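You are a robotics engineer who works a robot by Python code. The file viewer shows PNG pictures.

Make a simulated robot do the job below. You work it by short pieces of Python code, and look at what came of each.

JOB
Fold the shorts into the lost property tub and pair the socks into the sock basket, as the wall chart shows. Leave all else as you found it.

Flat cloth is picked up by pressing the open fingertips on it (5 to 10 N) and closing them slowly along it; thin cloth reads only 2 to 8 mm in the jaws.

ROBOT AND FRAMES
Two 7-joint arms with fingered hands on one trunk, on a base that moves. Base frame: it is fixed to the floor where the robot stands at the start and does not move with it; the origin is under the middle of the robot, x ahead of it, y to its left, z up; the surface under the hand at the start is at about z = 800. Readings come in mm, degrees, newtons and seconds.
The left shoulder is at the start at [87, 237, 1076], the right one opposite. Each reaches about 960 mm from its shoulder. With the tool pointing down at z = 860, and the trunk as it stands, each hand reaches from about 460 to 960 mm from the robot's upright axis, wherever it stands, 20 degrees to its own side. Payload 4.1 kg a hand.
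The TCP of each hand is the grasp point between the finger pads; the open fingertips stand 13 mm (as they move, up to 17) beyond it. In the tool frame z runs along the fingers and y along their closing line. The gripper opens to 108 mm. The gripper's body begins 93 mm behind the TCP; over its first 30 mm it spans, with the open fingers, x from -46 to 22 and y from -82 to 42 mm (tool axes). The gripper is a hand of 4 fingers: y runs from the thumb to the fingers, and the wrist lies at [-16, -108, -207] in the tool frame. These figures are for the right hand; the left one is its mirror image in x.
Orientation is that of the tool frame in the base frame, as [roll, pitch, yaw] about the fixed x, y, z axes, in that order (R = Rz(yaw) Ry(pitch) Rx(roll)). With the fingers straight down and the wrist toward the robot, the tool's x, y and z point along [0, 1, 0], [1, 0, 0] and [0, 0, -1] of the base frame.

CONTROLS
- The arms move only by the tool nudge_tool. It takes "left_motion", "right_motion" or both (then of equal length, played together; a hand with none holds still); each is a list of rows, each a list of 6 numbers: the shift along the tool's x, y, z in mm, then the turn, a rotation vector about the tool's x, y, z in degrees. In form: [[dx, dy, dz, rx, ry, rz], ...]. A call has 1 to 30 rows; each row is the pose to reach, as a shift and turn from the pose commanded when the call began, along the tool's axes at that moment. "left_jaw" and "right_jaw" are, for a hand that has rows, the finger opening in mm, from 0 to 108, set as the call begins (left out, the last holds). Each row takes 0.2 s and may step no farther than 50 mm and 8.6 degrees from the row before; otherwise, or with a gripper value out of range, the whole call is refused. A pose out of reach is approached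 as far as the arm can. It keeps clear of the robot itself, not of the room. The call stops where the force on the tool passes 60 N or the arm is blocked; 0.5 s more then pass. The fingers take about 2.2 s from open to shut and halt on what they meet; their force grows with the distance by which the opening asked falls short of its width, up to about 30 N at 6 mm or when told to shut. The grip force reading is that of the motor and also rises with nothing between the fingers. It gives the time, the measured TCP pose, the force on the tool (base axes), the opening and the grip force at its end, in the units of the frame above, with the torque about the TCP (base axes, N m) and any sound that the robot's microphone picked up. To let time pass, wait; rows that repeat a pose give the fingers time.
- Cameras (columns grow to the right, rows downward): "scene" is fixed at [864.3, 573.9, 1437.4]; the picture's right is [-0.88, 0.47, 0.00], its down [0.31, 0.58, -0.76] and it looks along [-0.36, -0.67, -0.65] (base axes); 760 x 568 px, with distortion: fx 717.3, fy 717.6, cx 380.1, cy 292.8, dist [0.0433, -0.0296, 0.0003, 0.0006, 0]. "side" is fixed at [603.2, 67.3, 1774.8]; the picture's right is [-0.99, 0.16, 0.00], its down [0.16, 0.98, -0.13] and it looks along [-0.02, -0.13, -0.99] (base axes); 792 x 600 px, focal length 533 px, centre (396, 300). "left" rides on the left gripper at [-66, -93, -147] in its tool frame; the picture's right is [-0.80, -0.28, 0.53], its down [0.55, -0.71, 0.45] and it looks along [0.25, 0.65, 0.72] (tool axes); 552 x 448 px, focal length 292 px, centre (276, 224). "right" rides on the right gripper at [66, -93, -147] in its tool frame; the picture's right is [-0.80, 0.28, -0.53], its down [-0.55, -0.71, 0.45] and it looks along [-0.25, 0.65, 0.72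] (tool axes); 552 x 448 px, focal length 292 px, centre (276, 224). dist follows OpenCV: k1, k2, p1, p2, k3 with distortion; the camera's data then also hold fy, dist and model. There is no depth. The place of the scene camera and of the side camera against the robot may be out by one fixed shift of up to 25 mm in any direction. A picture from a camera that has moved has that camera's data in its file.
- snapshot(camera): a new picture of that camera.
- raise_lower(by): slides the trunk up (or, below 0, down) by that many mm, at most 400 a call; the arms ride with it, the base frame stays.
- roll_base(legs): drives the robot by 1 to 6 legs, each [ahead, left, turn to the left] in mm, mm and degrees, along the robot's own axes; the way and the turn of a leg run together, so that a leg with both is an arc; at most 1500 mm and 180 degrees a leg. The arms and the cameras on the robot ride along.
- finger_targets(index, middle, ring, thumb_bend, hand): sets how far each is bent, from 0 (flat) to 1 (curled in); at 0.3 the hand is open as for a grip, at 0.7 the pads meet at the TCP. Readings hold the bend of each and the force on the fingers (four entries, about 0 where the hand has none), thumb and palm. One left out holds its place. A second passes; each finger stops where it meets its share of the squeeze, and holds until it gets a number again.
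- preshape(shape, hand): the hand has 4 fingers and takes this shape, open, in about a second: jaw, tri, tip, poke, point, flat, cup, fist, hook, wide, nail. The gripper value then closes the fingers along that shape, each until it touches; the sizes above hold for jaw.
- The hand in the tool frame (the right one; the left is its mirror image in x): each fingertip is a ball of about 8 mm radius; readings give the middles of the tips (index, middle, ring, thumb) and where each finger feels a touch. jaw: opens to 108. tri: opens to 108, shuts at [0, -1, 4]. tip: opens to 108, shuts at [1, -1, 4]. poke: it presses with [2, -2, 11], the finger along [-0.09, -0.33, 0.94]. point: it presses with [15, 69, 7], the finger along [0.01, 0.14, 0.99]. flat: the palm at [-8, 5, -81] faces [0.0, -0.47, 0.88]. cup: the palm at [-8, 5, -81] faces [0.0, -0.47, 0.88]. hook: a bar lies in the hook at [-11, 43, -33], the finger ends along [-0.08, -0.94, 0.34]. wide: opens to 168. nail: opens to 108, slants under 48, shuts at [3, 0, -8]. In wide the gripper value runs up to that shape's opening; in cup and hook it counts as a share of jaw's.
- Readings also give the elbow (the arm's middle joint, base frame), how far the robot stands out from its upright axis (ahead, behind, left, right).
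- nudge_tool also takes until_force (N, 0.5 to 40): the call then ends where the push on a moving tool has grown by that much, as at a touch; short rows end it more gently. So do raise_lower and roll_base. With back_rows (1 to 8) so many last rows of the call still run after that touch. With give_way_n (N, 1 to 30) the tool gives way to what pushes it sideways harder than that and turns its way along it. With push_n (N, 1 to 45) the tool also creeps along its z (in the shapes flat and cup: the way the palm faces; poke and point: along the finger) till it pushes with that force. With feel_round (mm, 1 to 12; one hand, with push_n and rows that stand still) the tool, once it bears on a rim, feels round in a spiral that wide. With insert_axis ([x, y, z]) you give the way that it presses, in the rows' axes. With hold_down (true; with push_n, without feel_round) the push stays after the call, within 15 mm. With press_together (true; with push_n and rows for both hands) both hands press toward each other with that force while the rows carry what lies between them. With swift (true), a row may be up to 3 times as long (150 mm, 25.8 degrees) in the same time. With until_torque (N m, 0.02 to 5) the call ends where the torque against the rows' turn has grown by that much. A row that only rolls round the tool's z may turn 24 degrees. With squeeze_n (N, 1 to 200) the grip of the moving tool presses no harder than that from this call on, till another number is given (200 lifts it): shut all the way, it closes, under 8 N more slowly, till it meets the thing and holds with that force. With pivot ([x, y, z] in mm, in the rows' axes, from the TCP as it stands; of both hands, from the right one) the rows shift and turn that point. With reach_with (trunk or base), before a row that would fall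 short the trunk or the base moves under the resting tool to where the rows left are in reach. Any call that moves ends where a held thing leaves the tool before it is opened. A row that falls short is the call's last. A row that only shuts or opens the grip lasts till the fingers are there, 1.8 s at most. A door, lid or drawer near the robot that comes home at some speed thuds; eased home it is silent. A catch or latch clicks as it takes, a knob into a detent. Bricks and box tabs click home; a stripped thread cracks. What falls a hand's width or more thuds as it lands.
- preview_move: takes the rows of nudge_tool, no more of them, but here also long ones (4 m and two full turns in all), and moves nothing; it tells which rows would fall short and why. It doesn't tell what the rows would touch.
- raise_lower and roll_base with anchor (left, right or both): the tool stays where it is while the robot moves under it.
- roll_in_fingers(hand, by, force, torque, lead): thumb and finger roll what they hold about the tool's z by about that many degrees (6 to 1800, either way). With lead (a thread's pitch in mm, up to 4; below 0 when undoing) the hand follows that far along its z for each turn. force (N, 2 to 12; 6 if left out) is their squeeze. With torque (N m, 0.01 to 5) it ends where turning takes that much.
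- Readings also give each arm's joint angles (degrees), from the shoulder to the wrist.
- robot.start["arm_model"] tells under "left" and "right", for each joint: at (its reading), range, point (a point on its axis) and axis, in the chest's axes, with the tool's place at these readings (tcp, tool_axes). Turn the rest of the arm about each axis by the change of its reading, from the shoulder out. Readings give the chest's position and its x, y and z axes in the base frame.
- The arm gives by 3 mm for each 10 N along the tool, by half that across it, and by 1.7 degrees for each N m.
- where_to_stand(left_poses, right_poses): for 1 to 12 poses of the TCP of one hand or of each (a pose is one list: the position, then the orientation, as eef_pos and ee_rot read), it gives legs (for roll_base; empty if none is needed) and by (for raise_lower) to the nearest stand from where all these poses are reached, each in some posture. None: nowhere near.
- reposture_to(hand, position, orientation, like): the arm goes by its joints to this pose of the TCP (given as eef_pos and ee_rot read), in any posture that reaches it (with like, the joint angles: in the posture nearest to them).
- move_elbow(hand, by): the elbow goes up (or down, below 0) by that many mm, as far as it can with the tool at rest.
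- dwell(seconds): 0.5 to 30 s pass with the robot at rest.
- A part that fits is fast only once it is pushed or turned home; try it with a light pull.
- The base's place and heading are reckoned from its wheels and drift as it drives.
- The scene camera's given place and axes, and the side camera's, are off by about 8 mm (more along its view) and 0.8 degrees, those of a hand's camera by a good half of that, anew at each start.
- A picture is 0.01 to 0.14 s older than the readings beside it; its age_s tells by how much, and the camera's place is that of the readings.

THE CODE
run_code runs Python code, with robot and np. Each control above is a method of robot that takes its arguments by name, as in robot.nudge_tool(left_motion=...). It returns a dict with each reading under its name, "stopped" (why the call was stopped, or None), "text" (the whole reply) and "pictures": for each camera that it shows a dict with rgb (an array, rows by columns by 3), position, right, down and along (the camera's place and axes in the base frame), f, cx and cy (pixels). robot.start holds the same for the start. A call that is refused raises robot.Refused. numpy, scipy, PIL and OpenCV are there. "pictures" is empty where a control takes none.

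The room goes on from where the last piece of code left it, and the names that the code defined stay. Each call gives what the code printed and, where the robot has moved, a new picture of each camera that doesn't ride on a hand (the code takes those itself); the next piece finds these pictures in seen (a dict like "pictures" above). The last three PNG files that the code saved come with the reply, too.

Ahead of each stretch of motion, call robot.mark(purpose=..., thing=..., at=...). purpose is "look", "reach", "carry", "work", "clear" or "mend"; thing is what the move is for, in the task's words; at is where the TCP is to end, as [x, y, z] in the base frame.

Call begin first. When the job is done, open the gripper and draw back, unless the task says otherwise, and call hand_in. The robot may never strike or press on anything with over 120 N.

Request:
begin()

```text
The code runs in /workdir/runs/start0.
t: 0.0
left_eef_pos: [597.2, 312.0, 1000.6]
left_ee_rot: [-179.9, 0.1, 90.0]
left_contact_force: [-0.1, -0.6, 0.5]
left_torque: [-0.01, 0.01, 0.0]
left_finger_gap: 107.5
left_finger_force: 0.2
left_shape: jaw
left_bend: [0.3, 0.3, 0.3, 0.3]
left_finger forces: [0.1, 0.0, 0.1, 0.0, 0.0, 0.0]
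left_fingertips: [[-9.5, 61.3, 4.0], [10.1, 61.7, 3.9], [28.1, 61.6, -0.2], [6.6, -61.4, 2.6]]
left_joint angles: [50.0, 67.2, -21.5, 127.8, 64.3, -98.8, 56.7]
left_elbow: [300.0, 552.2, 1024.5]
right_eef_pos: [640.5, -264.8, 996.1]
right_ee_rot: [-179.9, 0.0, 90.0]
right_contact_force: [0.1, 0.2, 0.8]
right_torque: [-0.03, 0.04, -0.01]
right_finger_gap: 107.6
right_finger_force: 0.1
right_shape: jaw
right_bend: [0.3, 0.3, 0.3, 0.3]
right_finger forces: [0.0, 0.0, 0.1, 0.1, 0.1, 0.0]
right_fingertips: [[9.3, 61.5, 3.6], [-9.4, 61.9, 3.5], [-27.6, 62.2, 0.8], [-6.7, -60.6, 1.9]]
right_joint angles: [67.9, 68.2, -37.8, 100.8, -111.4, 87.2, -137.5]
right_elbow: [336.6, -529.8, 1093.4]
trunk travel left (down, up): [-575.0, 365.0]
robot x, y, heading: [0.4, 0.5, 0.0]
stands out: [722.0, 289.0, 632.0, 610.0]
chest position: [4.5, 1.0, 1068.0]
chest axes: [[1.0, 0.0, -0.004], [0.0, 1.0, -0.0001], [0.004, 0.0001, 1.0]]
at 0 s; pictures: scene, side
```

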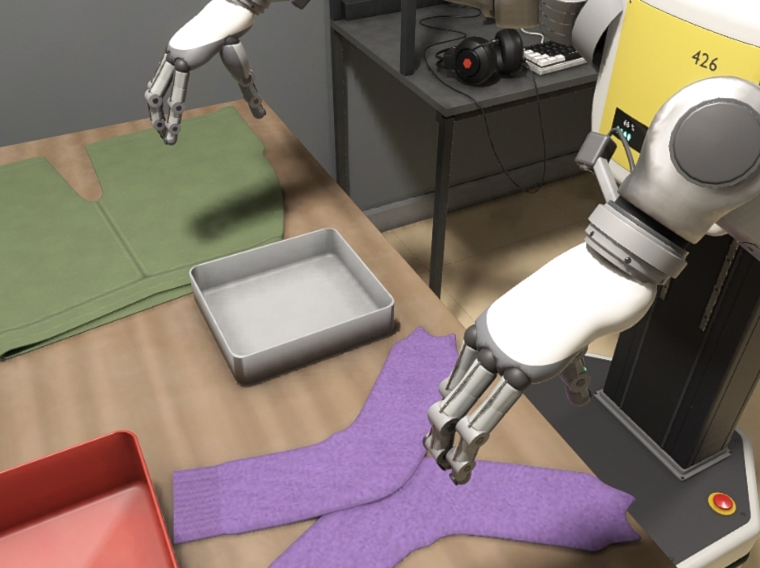

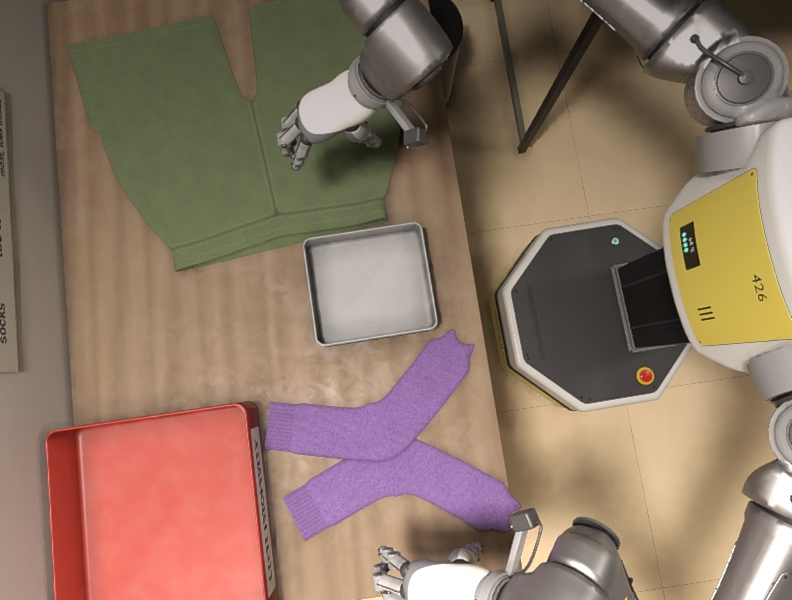

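```python
from PIL import Image
import os
print(robot.start.keys())
def save(name, rgb, s=1):
    im=Image.fromarray(np.asarray(rgb).astype('uint8'))
    if s!=1: im=im.resize((int(im.width*s),int(im.height*s)),Image.LANCZOS)
    im.save(name)
P0={}
for c in ['left','right','side','scene']:
    r=robot.snapshot(camera=c)
    p=r['pictures'][c]; P0[c]=p
    print(c,{k:v for k,v in p.items() if k!='rgb'})
save('l.png',P0['left']['rgb'],2); save('r.png',P0['right']['rgb'],2); save('s.png',P0['side']['rgb'],2)
print(r['text'])
print(robot.start['arm_model'])
```

```text
dict_keys(['stopped', 'text', 't', 'left_eef_pos', 'left_ee_rot', 'left_contact_force', 'left_torque', 'left_finger_gap', 'left_finger_force', 'left_shape', 'left_bend', 'left_finger forces', 'left_fingertips', 'left_joint angles', 'left_elbow', 'right_eef_pos', 'right_ee_rot', 'right_contact_force', 'right_torque', 'right_finger_gap', 'right_finger_force', 'right_shape', 'right_bend', 'right_finger forces', 'right_fingertips', 'right_joint angles', 'right_elbow', 'trunk travel left (down, up)', 'robot x, y, heading', 'stands out', 'chest position', 'chest axes', 'pictures', 'arm_model'])
left {'position': array([ 504.5,  247. , 1149.1]), 'right': array([-0.2844, -0.7973, -0.5324]), 'down': array([-0.7076,  0.5492, -0.4445]), 'along': array([ 0.6469,  0.2503, -0.7203]), 'f': 291.6, 'cx': 276.0, 'cy': 224.0, 'age_s': 0.02}
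right {'position': array([ 548.4, -199.5, 1144.9]), 'right': array([ 0.2852, -0.7974,  0.5317]), 'down': array([-0.7054, -0.5502, -0.4468]), 'along': array([ 0.649 , -0.2477, -0.7194]), 'f': 291.6, 'cx': 276.0, 'cy': 224.0, 'age_s': 0.043}
side {'position': array([ 603.2,   67.3, 1774.8]), 'right': array([-0.9869,  0.1611,  0.    ]), 'down': array([ 0.1597,  0.9785, -0.1308]), 'along': array([-0.0211, -0.1291, -0.9914]), 'f': 533.4, 'cx': 396.0, 'cy': 300.0, 'age_s': 0.084}
scene {'position': array([ 864.3,  573.9, 1437.4]), 'right': array([-0.8814,  0.4723,  0.    ]), 'down': array([ 0.3081,  0.5751, -0.7579]), 'along': array([-0.3579, -0.668 , -0.6524]), 'f': 717.3, 'cx': 380.1, 'cy': 292.8, 'fy': 717.6, 'dist': array([ 0.0433, -0.0296,  0.0003,  0.0006,  0.    ]), 'model': 'radial', 'age_s': 0.107}
taken
{'left': {'at': [50.03, 67.19, -21.55, 127.85, 64.35, -98.81, 56.73], 'range': [[-66.0, 170.0], [-23.0, 147.0], [-147.0, 147.0], [2.0, 144.0], [-164.0, 164.0], [-115.0, 115.0], [-172.0, 172.0]], 'point': [[65.7, 165.6, 0.6], [82.3, 236.9, 8.1], [139.0, 334.9, -11.0], [296.8, 551.7, -41.6], [360.5, 478.3, 10.5], [479.7, 328.6, 144.8], [513.1, 328.6, 101.1]], 'axis': [[0.0012, -0.9553, -0.2956], [0.6394, -0.2266, 0.7347], [-0.4933, -0.8538, 0.1661], [0.3136, -0.3527, -0.8816], [-0.338, 0.8262, -0.4507], [-0.6641, -0.5487, -0.5078], [-0.6073, -0.0003, 0.7945]], 'slides': [False, False, False, False, False, False, False], 'tcp': [589.3, 312.4, -61.5], 'tool_axes': [[-0.0004, 1.0, 0.0001], [1.0, 0.0004, 0.0069], [0.0069, 0.0001, -1.0]]}, 'right': {'at': [67.94, 68.2, -37.82, 100.85, -111.4, 87.23, -137.47], 'range': [[-66.0, 170.0], [-23.0, 147.0], [-147.0, 147.0], [2.0, 144.0], [-164.0, 164.0], [-115.0, 115.0], [-172.0, 172.0]], 'point': [[65.7, -165.8, 0.6], [85.8, -235.3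, 13.6], [152.8, -328.6, 14.3], [332.3, -529.6, 29.2], [419.6, -480.3, 75.0], [522.3, -280.6, 140.0], [555.7, -280.6, 96.3]], 'axis': [[-0.0012, -0.9554, 0.2954], [-0.372, -0.2738, -0.8869], [0.5831, -0.8124, 0.0063], [-0.3424, -0.2388, 0.9087], [0.6138, 0.6754, 0.4087], [-0.5374, 0.7368, -0.4104], [0.6073, 0.0004, -0.7945]], 'slides': [False, False, False, False, False, False, False], 'tcp': [632.0, -264.3, -66.2], 'tool_axes': [[-0.0005, 1.0, 0.0001], [1.0, 0.0005, 0.0069], [0.0069, 0.0001, -1.0]]}}
at 0 s; pictures: l.png, r.png, s.png
```

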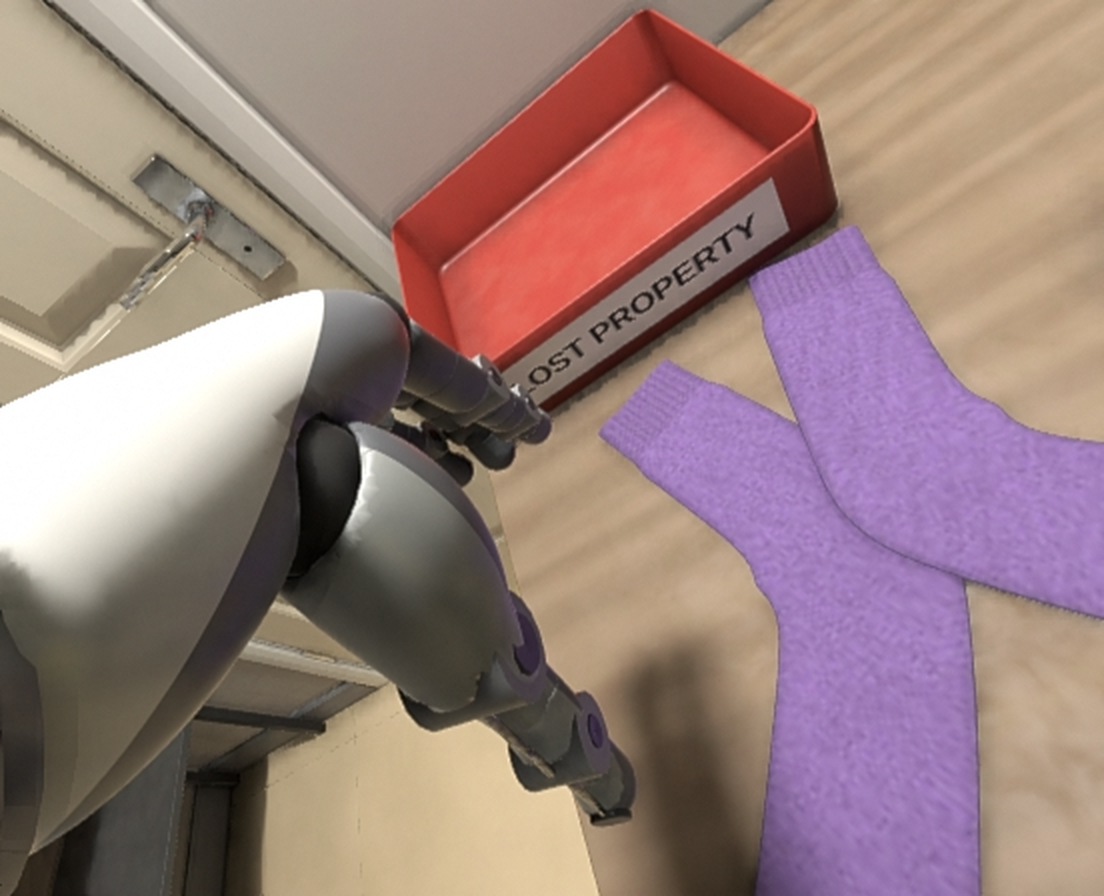

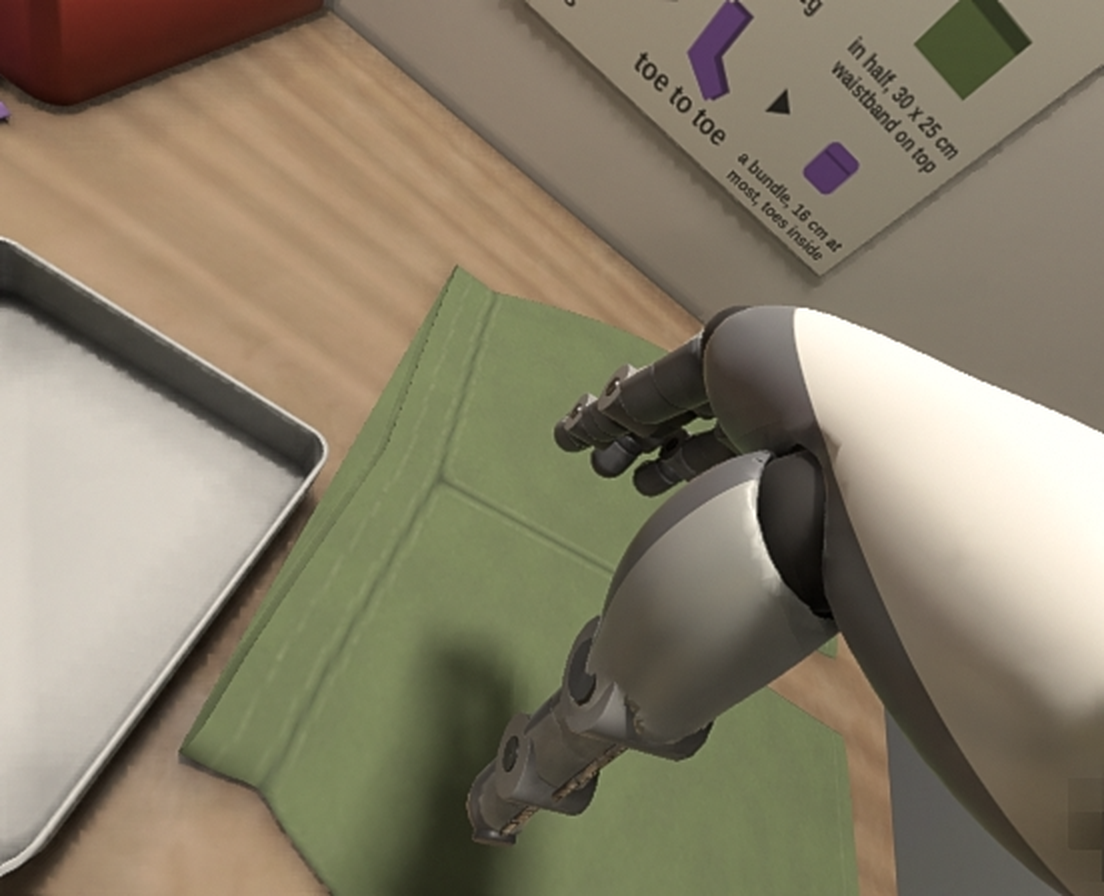

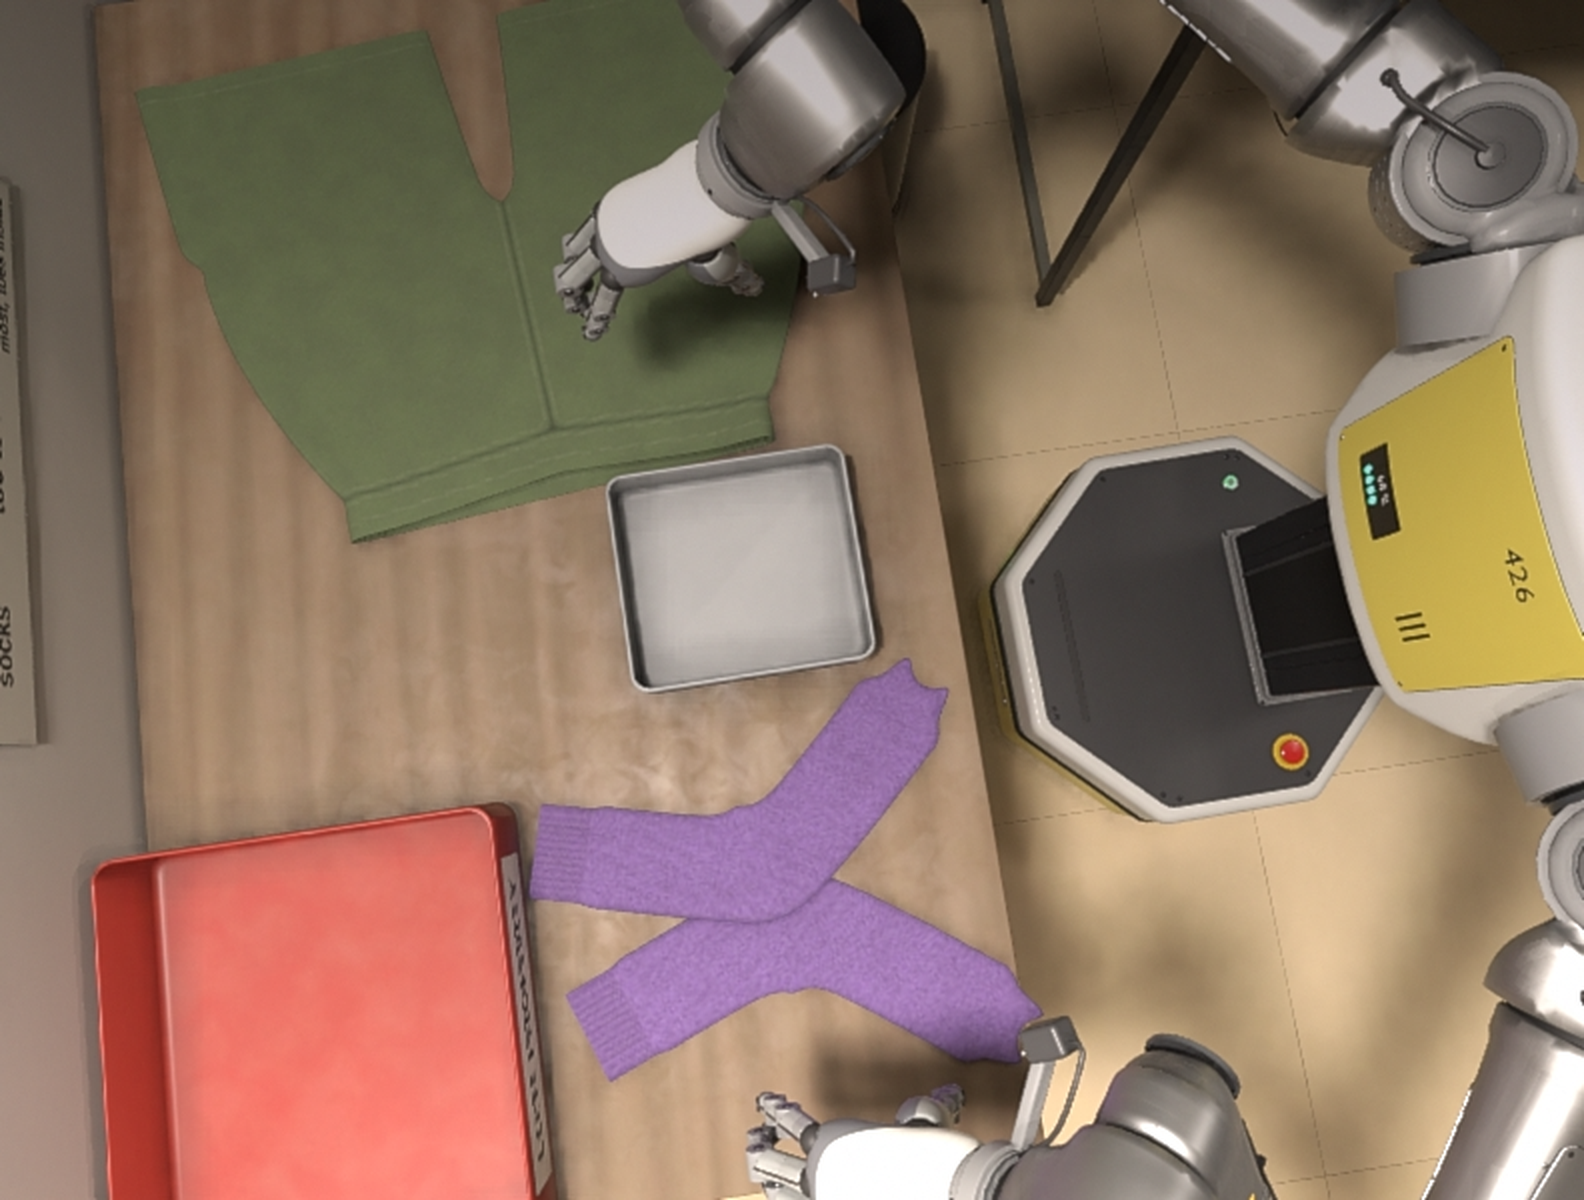

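```python
import cv2
from scipy.spatial.transform import Rotation as Rot, Slerp
def ray(p,u,v):
    if 'dist' in p:
        K=np.array([[p['f'],0,p['cx']],[0,p.get('fy',p['f']),p['cy']],[0,0,1]])
        x,y=cv2.undistortPoints(np.array([[[u,v]]],float),K,np.array(p['dist']))[0,0]
    else:
        x=(u-p['cx'])/p['f']; y=(v-p['cy'])/p['f']
    d=np.array(p['along'])+x*np.array(p['right'])+y*np.array(p['down'])
    return np.array(p['position'],float),d/np.linalg.norm(d)
def onz(p,u,v,z=800):
    o,d=ray(p,u,v); return o+d*(z-o[2])/d[2]
def proj(p,X):
    X=np.asarray(X,float); D=X-np.array(p['position'])
    z=D@np.array(p['along']); x=D@np.array(p['right'])/z; y=D@np.array(p['down'])/z
    if 'dist' in p:
        k1,k2,p1,p2,k3=p['dist']; r2=x*x+y*y; f=1+k1*r2+k2*r2*r2+k3*r2**3
        x,y=x*f+2*p1*x*y+p2*(r2+2*x*x), y*f+p1*(r2+2*y*y)+2*p2*x*y
    u=p['cx']+p['f']*x; v=p['cy']+p.get('fy',p['f'])*y
    bad=z<=1
    return np.where(bad,-1e4,u),np.where(bad,-1e4,v)
def tri(obs):
    A=np.zeros((3,3));b=np.zeros(3)
    for p,u,v in obs:
        o,d=ray(p,u,v); M=np.eye(3)-np.outer(d,d); A+=M; b+=M@o
    X=np.linalg.solve(A,b)
    return X,[round(float(np.linalg.norm(np.cross(X-ray(p,u,v)[0],ray(p,u,v)[1]))),1) for p,u,v in obs]
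def top(p,z=800,xr=(380,1260),yr=(-700,700),s=1.0,grid=100):
    # picture: up = +x, left = +y
    xs=np.arange(xr[1],xr[0],-1/s); ys=np.arange(yr[1],yr[0],-1/s)
    Y,X=np.meshgrid(ys,xs)
    u,v=proj(p,np.stack([X,Y,np.full_like(X,z)],-1))
    im=cv2.remap(np.asarray(p['rgb']).astype('uint8'),u.astype('float32'),v.astype('float32'),cv2.INTER_CUBIC)
    im=np.ascontiguousarray(im)
    if grid:
        ov=im.copy()
        for x in range(int(np.ceil(xr[0]/grid))*grid,xr[1]+1,grid):
            r=int((xr[1]-x)*s); cv2.line(ov,(0,r),(im.shape[1],r),(255,255,255),1)
        for y in range(int(np.ceil(yr[0]/grid))*grid,yr[1]+1,grid):
            c=int((yr[1]-y)*s); cv2.line(ov,(c,0),(c,im.shape[0]),(255,255,255),1)
        im=cv2.addWeighted(ov,0.3,im,0.7,0)
        for x in range(int(np.ceil(xr[0]/grid))*grid,xr[1]+1,grid):
            r=int((xr[1]-x)*s); cv2.putText(im,str(x),(2,r-2),0,0.45,(255,255,0),1)
        for y in range(int(np.ceil(yr[0]/grid))*grid,yr[1]+1,grid):
            c=int((yr[1]-y)*s); cv2.putText(im,str(y),(c+2,12),0,0.45,(255,255,0),1)
    return im
save('t1.png',top(P0['side'])); save('t2.png',top(P0['scene'])); save('t3.png',top(P0['right']))
print('chart corner',tri([(P0['side'],5,90),(P0['right'],410,137)]))
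print('waist corner far',tri([(P0['side'],176,271),(P0['right'],228,133),(P0['scene'],2,358)]))
print('cuff',tri([(P0['side'],270,402),(P0['left'],428,113),(P0['scene'],174,472)]))
print('cuff',tri([(P0['side'],265,449),(P0['left'],374,139),(P0['scene'],174,543)]))
print('crotch',tri([(P0['side'],250,100),(P0['scene'],97,201)]))
print('seam',tri([(P0['side'],276,214),(P0['scene'],146,276),(P0['right'],221,241)]))
```

```text
chart corner (array([1177.60507347, -492.56926881,  930.20052153]), [7.3, 7.3])
waist corner far (array([ 974.25133232, -175.46276659,  806.13960714]), [2.0, 6.9, 5.6])
cuff (array([837.32723207,  83.13809777, 798.83542975]), [3.5, 7.0, 9.7])
cuff (array([858.13346102, 162.30224809, 798.40534153]), [5.0, 6.6, 10.6])
crotch (array([ 802.67483068, -495.88264542,  794.17377904]), [2.7, 2.7])
seam (array([ 780.41110816, -256.43861553,  800.55889946]), [1.5, 7.2, 6.6])
at 0 s; pictures: t1.png, t2.png, t3.png
```

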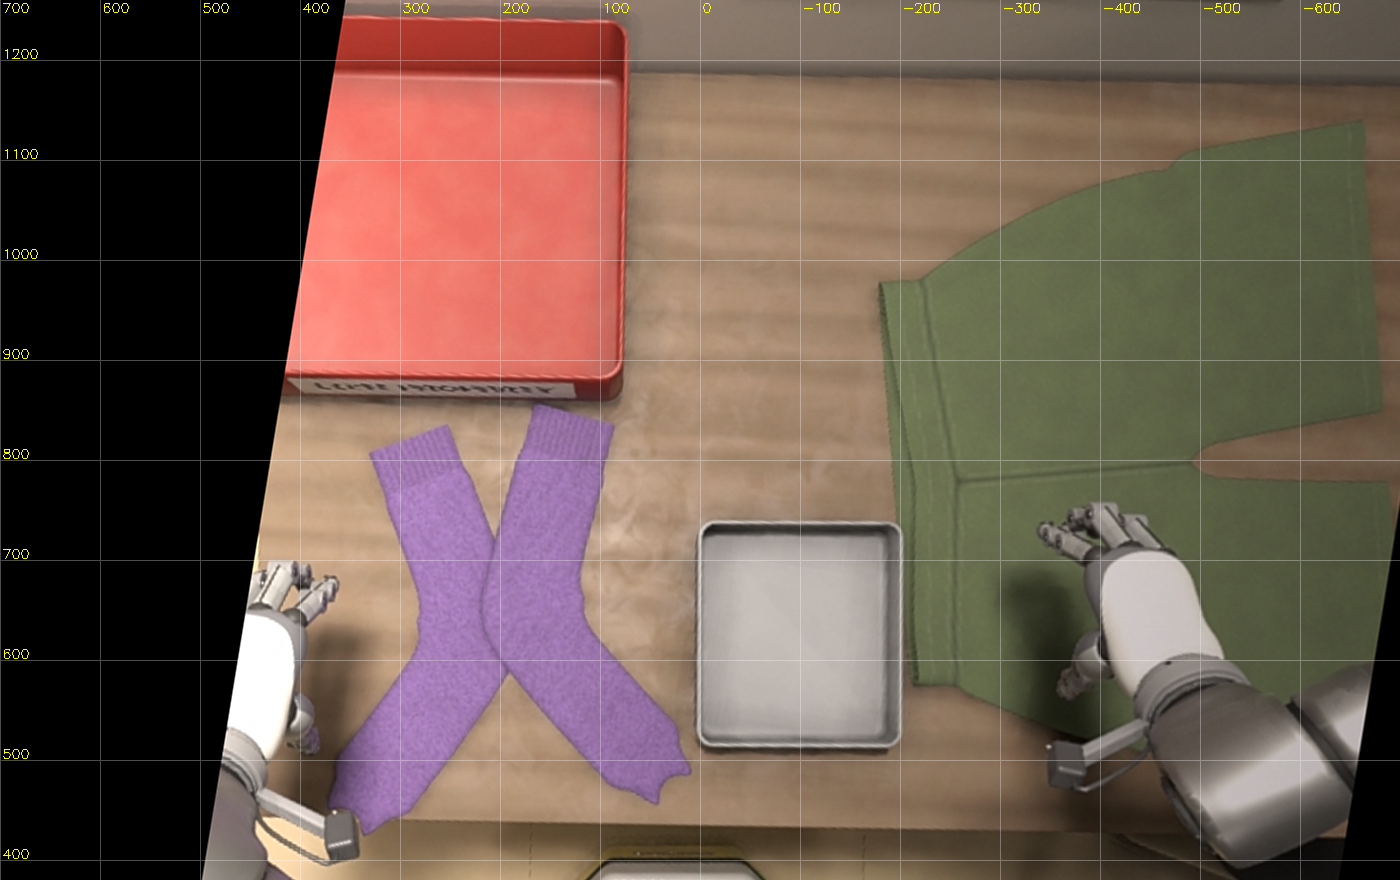

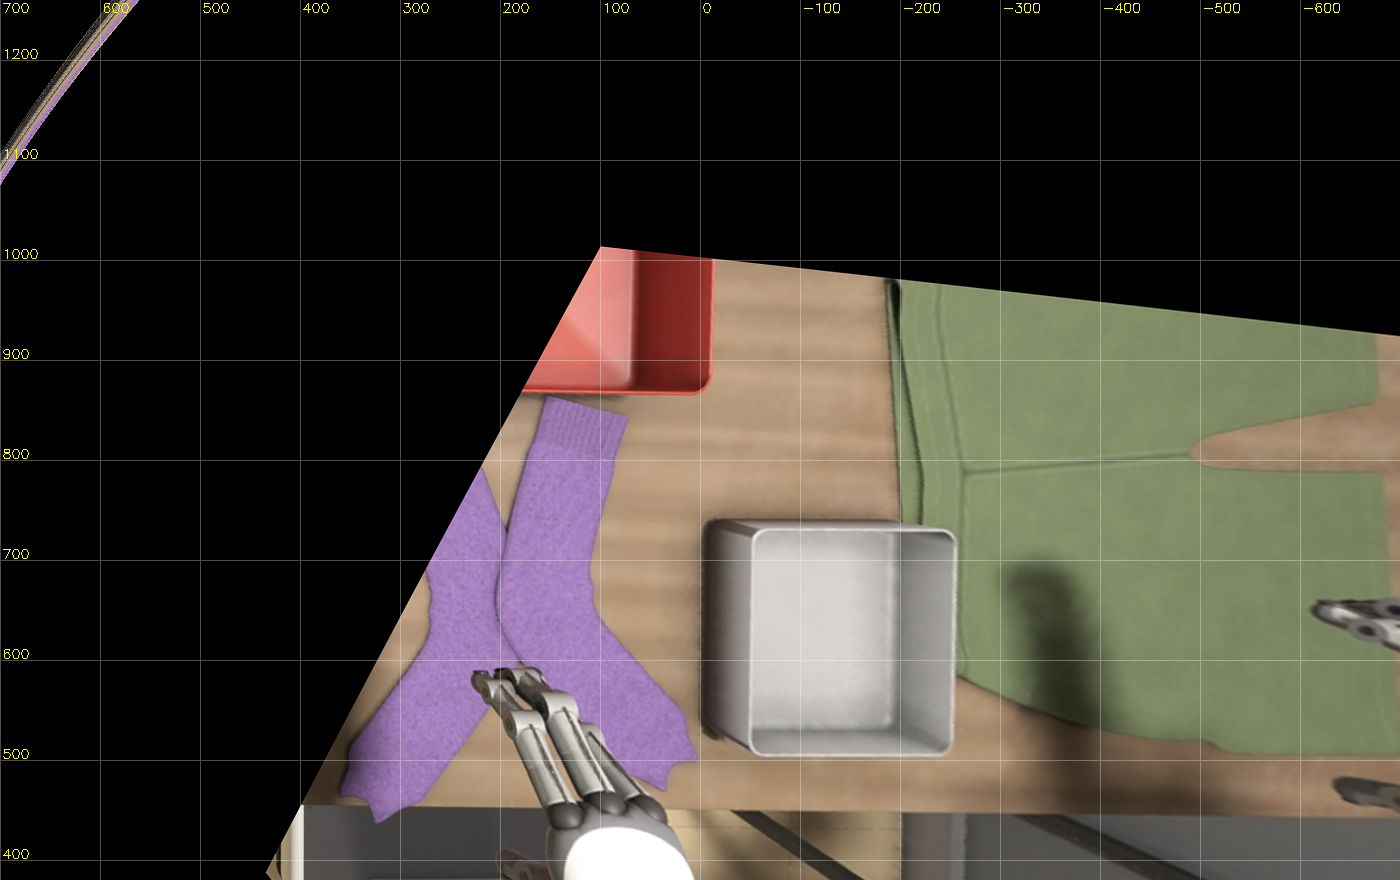

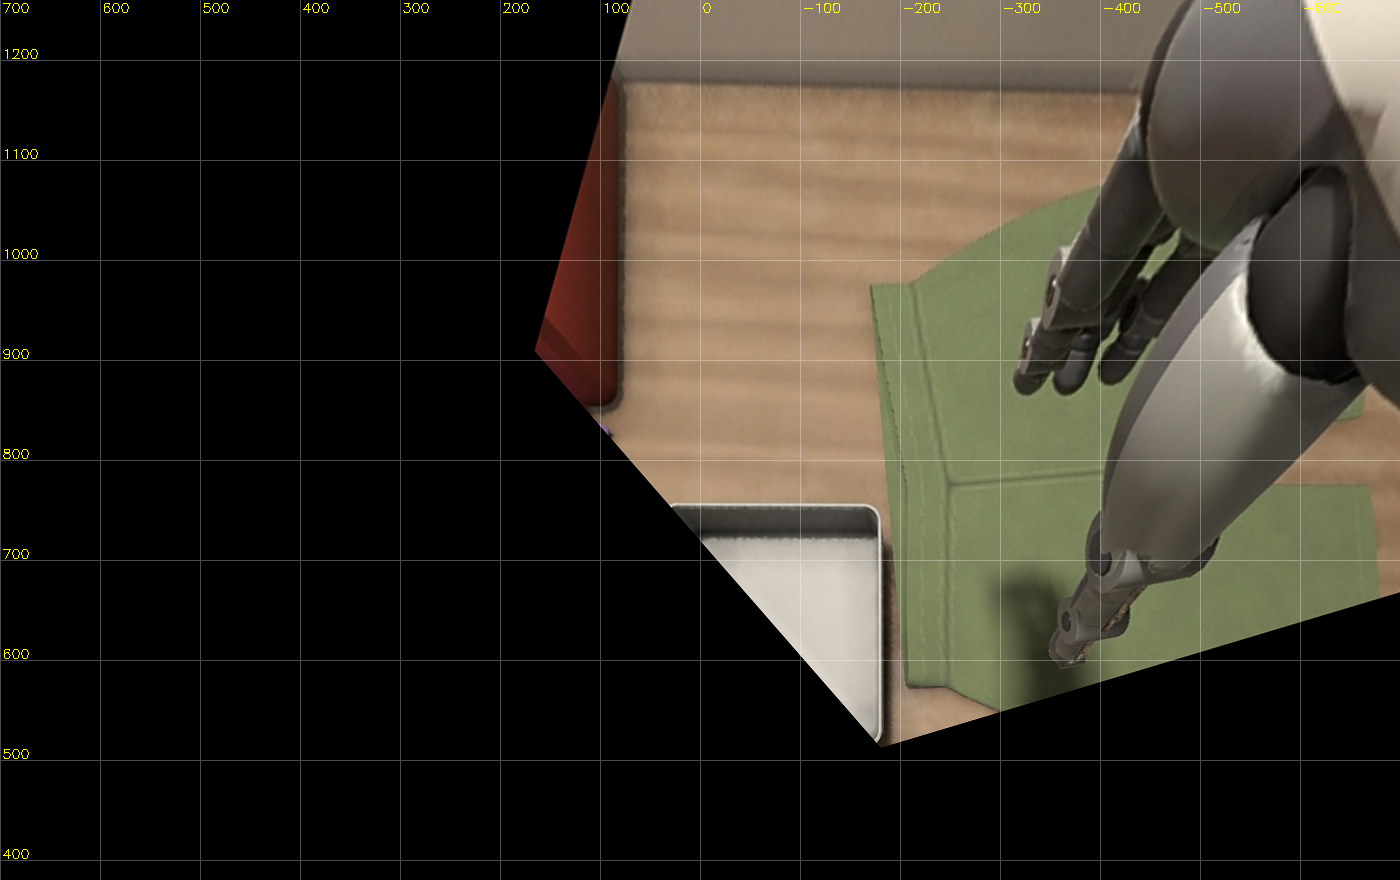

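```python
def Rm(e): return Rot.from_euler('xyz',e,degrees=True).as_matrix()
def eul(R): return Rot.from_matrix(R).as_euler('xyz',degrees=True)
def Rz(a): return Rot.from_euler('z',a,degrees=True).as_matrix()
def Ry(a): return Rot.from_euler('y',a,degrees=True).as_matrix()
def Rx(a): return Rot.from_euler('x',a,degrees=True).as_matrix()
R0=np.array([[0,1,0],[1,0,0],[0,0,-1.]]).T
last=robot.start
def pose(h,r=None):
    r=r or last
    return np.array(r[h+'_eef_pos'],float),Rm(r[h+'_ee_rot'])
CAMT={}
for h in ['left','right']:
    p,R=pose(h); c=P0[h]
    CAMT[h]=dict(position=R.T@(c['position']-p),right=R.T@c['right'],down=R.T@c['down'],along=R.T@c['along'])
def camat(h,p,R):
    c=CAMT[h]; return dict(position=p+R@c['position'],right=R@c['right'],down=R@c['down'],along=R@c['along'],f=291.6,cx=276,cy=224)
def rows_from(h,poses,start=None):
    p0,Rs=start or pose(h)
    return [list(map(float,np.r_[Rs.T@(p-p0),Rot.from_matrix(Rs.T@R).as_rotvec(degrees=True)])) for p,R in poses]
ch=np.array([[1180,-495,930],[1180,50,930],[1180,50,1330],[1180,-495,1330]])
p,R=pose('right')
for tilt in [20,25,30,35,40]:
  for yaw in [0,10,20]:
    Rn=Rz(yaw)@Ry(-tilt)@R
    w=np.array([-16,-108,-207]); pn=p+R@w-Rn@w
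    u,v=proj(camat('right',pn,Rn),ch); print(tilt,yaw,pn.round(),np.c_[u,v].round().tolist())
```

```text
20 0 [ 705. -265. 1045.] [[341.0, 223.0], [131.0, 68.0], [245.0, -208.0], [498.0, 74.0]]
20 10 [ 699. -235. 1045.] [[377.0, 259.0], [192.0, 104.0], [313.0, -115.0], [552.0, 119.0]]
20 20 [ 689. -207. 1045.] [[415.0, 300.0], [242.0, 136.0], [367.0, -48.0], [615.0, 166.0]]
25 0 [ 718. -265. 1061.] [[326.0, 244.0], [114.0, 94.0], [224.0, -150.0], [467.0, 101.0]]
25 10 [ 712. -233. 1061.] [[363.0, 279.0], [176.0, 129.0], [289.0, -69.0], [519.0, 141.0]]
25 20 [ 701. -202. 1061.] [[402.0, 319.0], [225.0, 160.0], [341.0, -10.0], [580.0, 185.0]]
30 0 [ 730. -265. 1078.] [[312.0, 265.0], [95.0, 120.0], [205.0, -102.0], [440.0, 125.0]]
30 10 [ 724. -231. 1078.] [[350.0, 300.0], [159.0, 153.0], [267.0, -30.0], [490.0, 163.0]]
30 20 [ 712. -198. 1078.] [[390.0, 340.0], [209.0, 183.0], [318.0, 24.0], [549.0, 203.0]]
35 0 [ 740. -265. 1095.] [[298.0, 287.0], [76.0, 145.0], [187.0, -60.0], [417.0, 148.0]]
35 10 [ 734. -229. 1095.] [[338.0, 321.0], [141.0, 177.0], [248.0, 5.0], [466.0, 183.0]]
35 20 [ 722. -195. 1095.] [[380.0, 362.0], [193.0, 207.0], [298.0, 54.0], [523.0, 220.0]]
40 0 [ 748. -265. 1114.] [[285.0, 310.0], [54.0, 171.0], [171.0, -24.0], [396.0, 169.0]]
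40 10 [ 742. -228. 1114.] [[326.0, 345.0], [122.0, 202.0], [230.0, 36.0], [444.0, 202.0]]
40 20 [ 730. -192. 1114.] [[370.0, 385.0], [176.0, 231.0], [279.0, 82.0], [500.0, 237.0]]
at 0 s; pictures: none, as the robot has not moved
```

```python
from scipy.interpolate import CubicSpline, PchipInterpolator
def ang(Ra,Rb): return np.degrees(Rot.from_matrix(Ra.T@Rb).magnitude())
def slerp(Ra,Rb,t): return Ra@Rot.from_rotvec(Rot.from_matrix(Ra.T@Rb).as_rotvec()*t).as_matrix()
def path(wps,step=35,dstep=6,n=None,ease=True):
    """wps: list of (p,R) incl. start -> list of poses along a smooth path"""
    d=[max(np.linalg.norm(b[0]-a[0])/step,ang(a[1],b[1])/dstep,1e-3) for a,b in zip(wps[:-1],wps[1:])]
    s=np.r_[0,np.cumsum(d)]
    f=PchipInterpolator(s,np.array([w[0] for w in wps]),axis=0)
    if n is None: n=max(1,int(np.ceil(s[-1]*(1.15 if ease else 1))))
    out=[]
    for k in range(1,n+1):
        t=k/n
        if ease and n>3: t=t-0.2*np.sin(2*np.pi*t)/(2*np.pi)
        x=min(t*s[-1],s[-1]); i=min(np.searchsorted(s,x,side='right')-1,len(d)-1)
        out.append((f(x),slerp(wps[i][1],wps[i+1][1],(x-s[i])/d[i])))
    return out
def show(r,hs=('left','right')):
    print('t',r['t'],'stopped',r['stopped'])
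    for h in hs:
        print(h,'pos',r[h+'_eef_pos'],'rot',r[h+'_ee_rot'],'F',r[h+'_contact_force'],'gap',r[h+'_finger_gap'],'grip',r[h+'_finger_force'],'ff',r.get(h+'_finger forces'),'elbow',r[h+'_elbow'],'q',r[h+'_joint angles'])
    for k in r:
        if 'sound' in k or 'hear' in k: print(k,r[k])
def go(L=None,Rr=None,**kw):
    global last
    a={}
    if L is not None: a['left_motion']=rows_from('left',L)
    if Rr is not None: a['right_motion']=rows_from('right',Rr)
    last=robot.nudge_tool(**a,**kw); 
    show(last,[h for h,x in (('left',L),('right',Rr)) if x is not None]); return last
def snap(c):
    return robot.snapshot(camera=c)['pictures'][c]
p,R=pose('right'); Rn=Rz(8)@Ry(-36)@R; w=np.array([-16,-108,-207]); pn=p+R@w-Rn@w
pp=path([(p,R),(pn,Rn)])
print(robot.preview_move(right_motion=rows_from('right',pp))['text'])
robot.mark(purpose='look',thing='wall chart',at=pn.round().tolist())
r=go(Rr=pp); print(r['text'])
C1=snap('right')
def wall(p,x=1180,yr=(-620,180),zr=(850,1450),s=1.6):
    ys=np.arange(yr[1],yr[0],-1/s); zs=np.arange(zr[1],zr[0],-1/s); Y,Z=np.meshgrid(ys,zs)
    u,v=proj(p,np.stack([np.full_like(Y,x),Y,Z],-1))
    return cv2.remap(np.asarray(p['rgb']).astype('uint8'),u.astype('float32'),v.astype('float32'),cv2.INTER_CUBIC)
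save('c.png',C1['rgb'],2); save('w.png',wall(C1))
```

```text
every row is in reach
right fingertips at the last pose, as now bent (base frame): [[786.0, -219.0, 1133.0], [789.0, -238.0, 1134.0], [789.0, -256.0, 1137.0], [689.0, -249.0, 1063.0]]
t 2.8 stopped None
right pos [734.2, -234.9, 1097.7] rot [144.0, 0.0, 98.0] F [0.6, -0.4, -0.9] gap 107.6 grip 0.1 ff [0.0, 0.0, 0.0, 0.1, 0.0, 0.0] elbow [338.0, -530.0, 1088.7] q [66.4, 67.4, -32.4, 103.5, -131.8, 61.2, -136.8]
t: 2.8
left_eef_pos: [596.9, 311.7, 1000.7]
left_ee_rot: [-179.9, 0.1, 90.0]
left_contact_force: [0.3, 0.4, 0.0]
left_torque: [0.01, -0.01, -0.03]
left_finger_gap: 107.5
left_finger_force: 0.1
left_shape: jaw
left_bend: [0.3, 0.3, 0.3, 0.3]
left_finger forces: [0.0, 0.1, 0.0, 0.0, 0.0, 0.0]
left_fingertips: [[-9.5, 61.3, 4.0], [10.1, 61.7, 3.9], [28.1, 61.6, -0.2], [6.6, -61.4, 2.6]]
left_joint angles: [50.1, 67.2, -21.6, 127.9, 64.4, -98.9, 56.8]
left_elbow: [300.0, 552.2, 1024.5]
right_eef_pos: [734.2, -234.9, 1097.7]
right_ee_rot: [144.0, 0.0, 98.0]
right_contact_force: [0.6, -0.4, -0.9]
right_torque: [0.01, 0.01, 0.0]
right_finger_gap: 107.6
right_finger_force: 0.1
right_shape: jaw
right_bend: [0.3, 0.3, 0.3, 0.3]
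right_finger forces: [0.0, 0.0, 0.0, 0.1, 0.0, 0.0]
right_fingertips: [[9.3, 61.5, 3.6], [-9.4, 61.9, 3.5], [-27.6, 62.2, 0.8], [-6.7, -60.6, 1.9]]
right_joint angles: [66.4, 67.4, -32.4, 103.5, -131.8, 61.2, -136.8]
right_elbow: [338.0, -530.0, 1088.7]
right joints allow a turn about the tool's z of: [330.0, -20.0]
trunk travel left (down, up): [-575.0, 365.0]
robot x, y, heading: [0.4, 0.5, 0.0]
stands out: [799.0, 289.0, 632.0, 611.0]
chest position: [4.4, 1.0, 1068.0]
chest axes: [[1.0, 0.0, -0.004], [0.0, 1.0, -0.0001], [0.004, 0.0001, 1.0]]
at 3 s; pictures: scene, side, c.png, w.png
```

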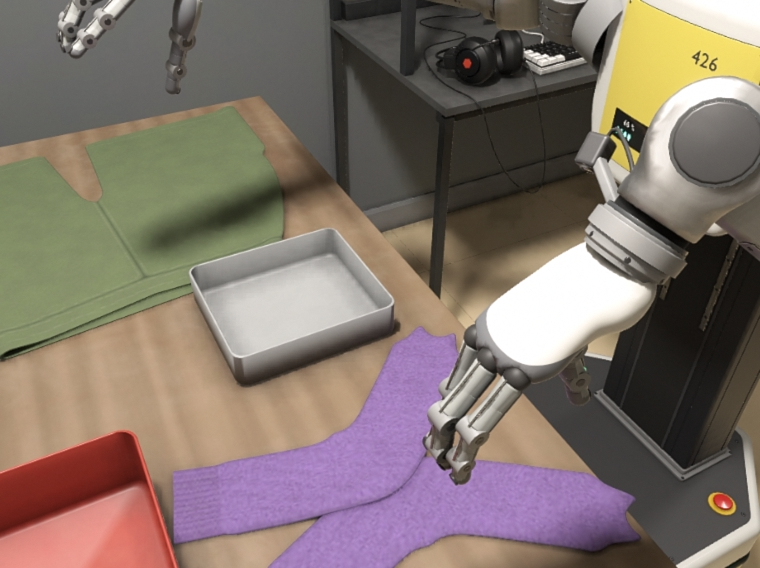

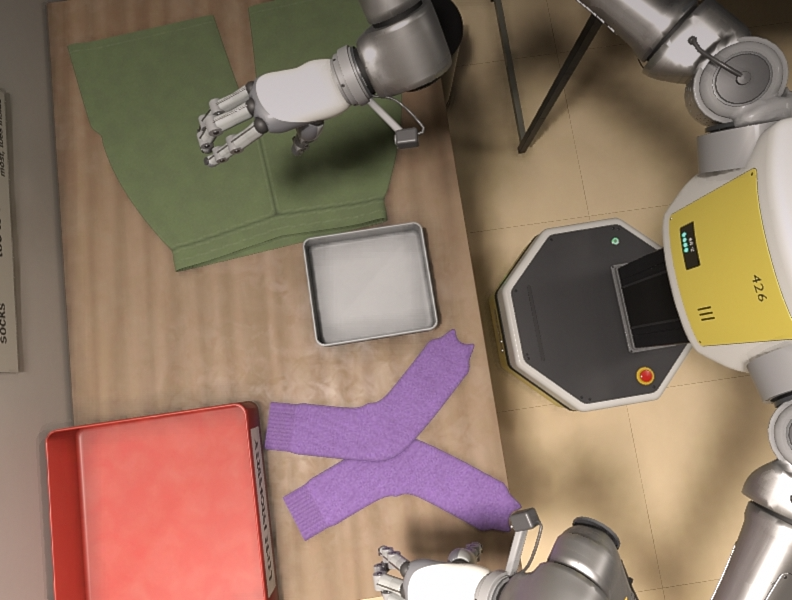

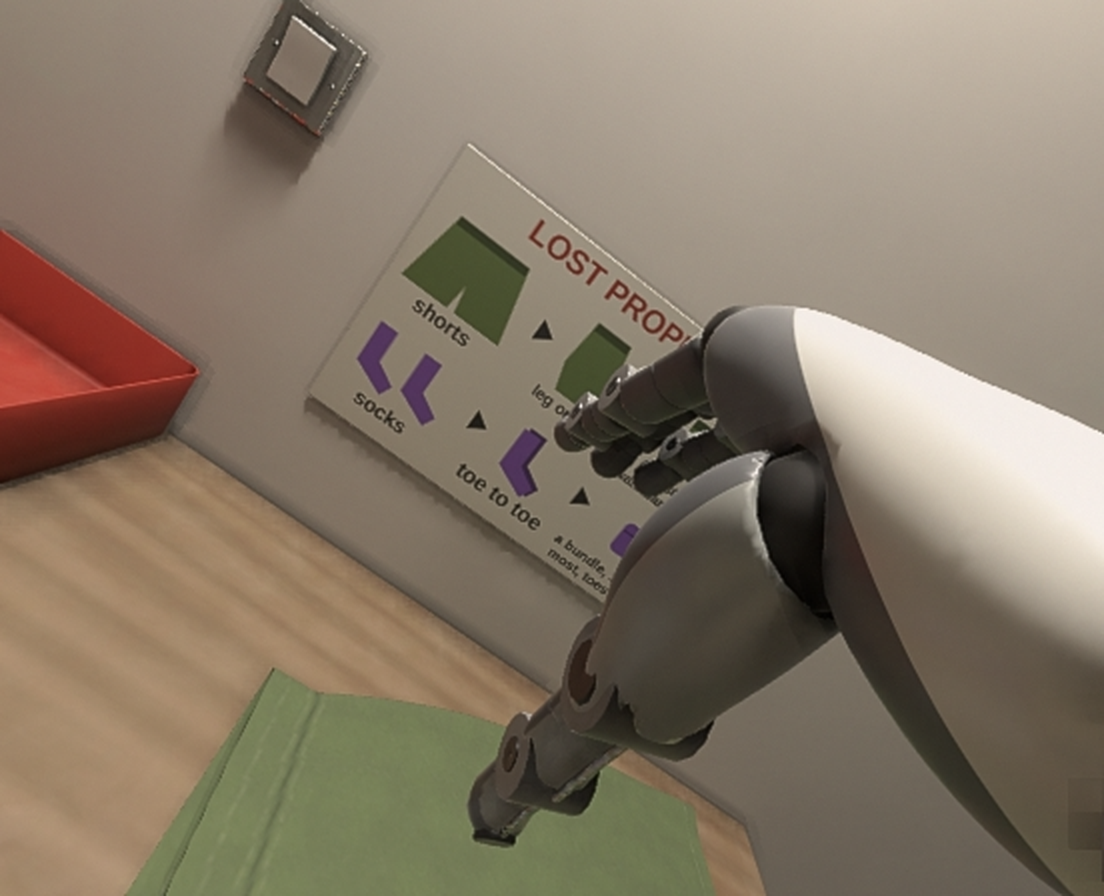

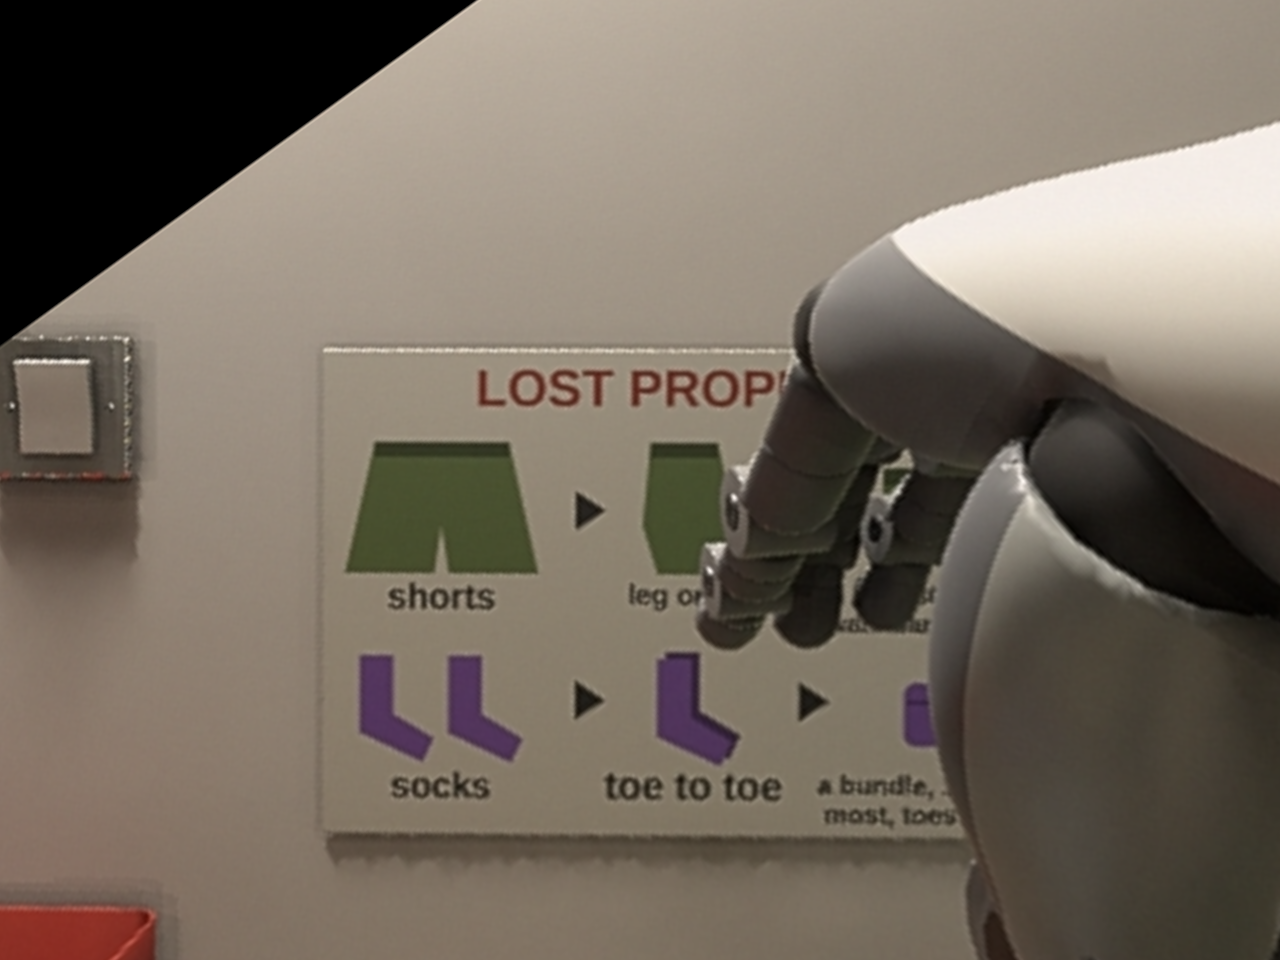

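```python
w0=wall(P0['right']); w1=wall(C1)
save('w.png',np.concatenate([w0[330:860,300:1200],w1[330:860,300:1200]],0))
S1=seen['side']; N1=seen['scene']
def crop(p,u0,v0,u1,v1,s=4,step=20):
    im=cv2.resize(np.asarray(p['rgb']).astype('uint8')[v0:v1,u0:u1],None,fx=s,fy=s,interpolation=cv2.INTER_CUBIC)
    for u in range((u0//step+1)*step,u1,step):
        c=int((u-u0+0.5)*s); cv2.line(im,(c,0),(c,8),(255,255,0),1); cv2.putText(im,str(u),(c-12,20),0,0.4,(255,255,0),1)
    for v in range((v0//step+1)*step,v1,step):
        c=int((v-v0+0.5)*s); cv2.line(im,(0,c),(8,c),(255,255,0),1); cv2.putText(im,str(v),(10,c+4),0,0.4,(255,255,0),1)
    return im
print('tub rim near-right',tri([(S1,241,405),(P0['left'],406,54),(N1,130,433)]))
print('tub rim far-right',tri([(S1,47,434),(P0['left'],322,5),(C1,99,186)]))
for z in [880,890,900,910]:
    print(z,'left cam rim',[onz(P0['left'],u,v,z).round().tolist() for u,v in [(407,54),(322,5),(197,112)]], 'side',[onz(S1,u,v,z).round().tolist() for u,v in [(243,403),(46,433)]])
print('tub floor',[onz(P0['left'],u,v,803).round().tolist() for u,v in [(335,41),(219,135),(418,106),(275,206)]])
print('basket rim',tri([(S1,305,240),(N1,190,269),(P0['right'],163,222)]),tri([(S1,421,223),(N1,331,229)]),tri([(S1,438,326),(N1,395,303)]),tri([(S1,319,345),(N1,237,357)]))
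print('desk leg floor',onz(S1,521,152,0), 'desk corner',tri([(N1,440,113),(S1,600,15)]), onz(N1,440,113,740),onz(N1,335,25,740),onz(N1,590,65,740))
print('table corner',onz(N1,260,97),onz(C1,373,410))
print('base',[onz(S1,u,v,250).round().tolist() for u,v in [(497,292),(510,368),(545,230),(575,409)]])
save('a.png',top(S1,z=803,xr=(420,1200),yr=(-780,-120),s=1.4))
save('b.png',top(P0['left'],z=800,xr=(400,1300),yr=(0,600),s=1.2))
```

```text
tub rim near-right (array([866.30184989,  80.37038312, 881.80534483]), [2.7, 3.7, 6.0])
tub rim far-right (array([1181.84625623,   78.89799071,  874.70150199]), [4.9, 7.0, 5.8])
880 left cam rim [[862.0, 83.0, 880.0], [1153.0, 82.0, 880.0], [1166.0, 417.0, 880.0]] side [[861.0, 79.0, 880.0], [1185.0, 75.0, 880.0]]
890 left cam rim [[849.0, 89.0, 890.0], [1129.0, 88.0, 890.0], [1141.0, 410.0, 890.0]] side [[858.0, 79.0, 890.0], [1179.0, 75.0, 890.0]]
900 left cam rim [[836.0, 95.0, 900.0], [1105.0, 95.0, 900.0], [1116.0, 404.0, 900.0]] side [[855.0, 79.0, 900.0], [1172.0, 75.0, 900.0]]
910 left cam rim [[823.0, 101.0, 910.0], [1081.0, 101.0, 910.0], [1092.0, 398.0, 910.0]] side [[852.0, 79.0, 910.0], [1166.0, 75.0, 910.0]]
tub floor [[1156.0, 86.0, 803.0], [1166.0, 419.0, 803.0], [848.0, 91.0, 803.0], [851.0, 357.0, 803.0]]
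basket rim (array([ 729.55390633, -183.6300718 ,  847.50859263]), [4.2, 9.0, 7.4]) (array([ 524.50928953, -189.0660807 ,  840.21315019]), [9.0, 9.0]) (array([ 5.26153599e+02, -3.44646971e-01,  8.48026855e+02]), [8.4, 8.4]) (array([7.33100532e+02, 8.52336972e-01, 8.53601597e+02]), [6.3, 6.3])
desk leg floor [  51.89028026 -606.94905837    0.        ] desk corner (array([  66.24514289, -611.35437296,  724.68502803]), [15.4, 15.4]) [  98.77707008 -589.4794778   740.        ] [   80.27157548 -1138.76165852   740.        ] [-335.01125984 -627.25764987  740.        ]
table corner [ 443.62860193 -715.84208472  800.        ] [1176.61618277 -748.32386744  800.        ]
base [[279.0, -107.0, 250.0], [283.0, 113.0, 250.0], [106.0, -265.0, 250.0], [124.0, 254.0, 250.0]]
at 3 s; pictures: w.png, a.png, b.png
```

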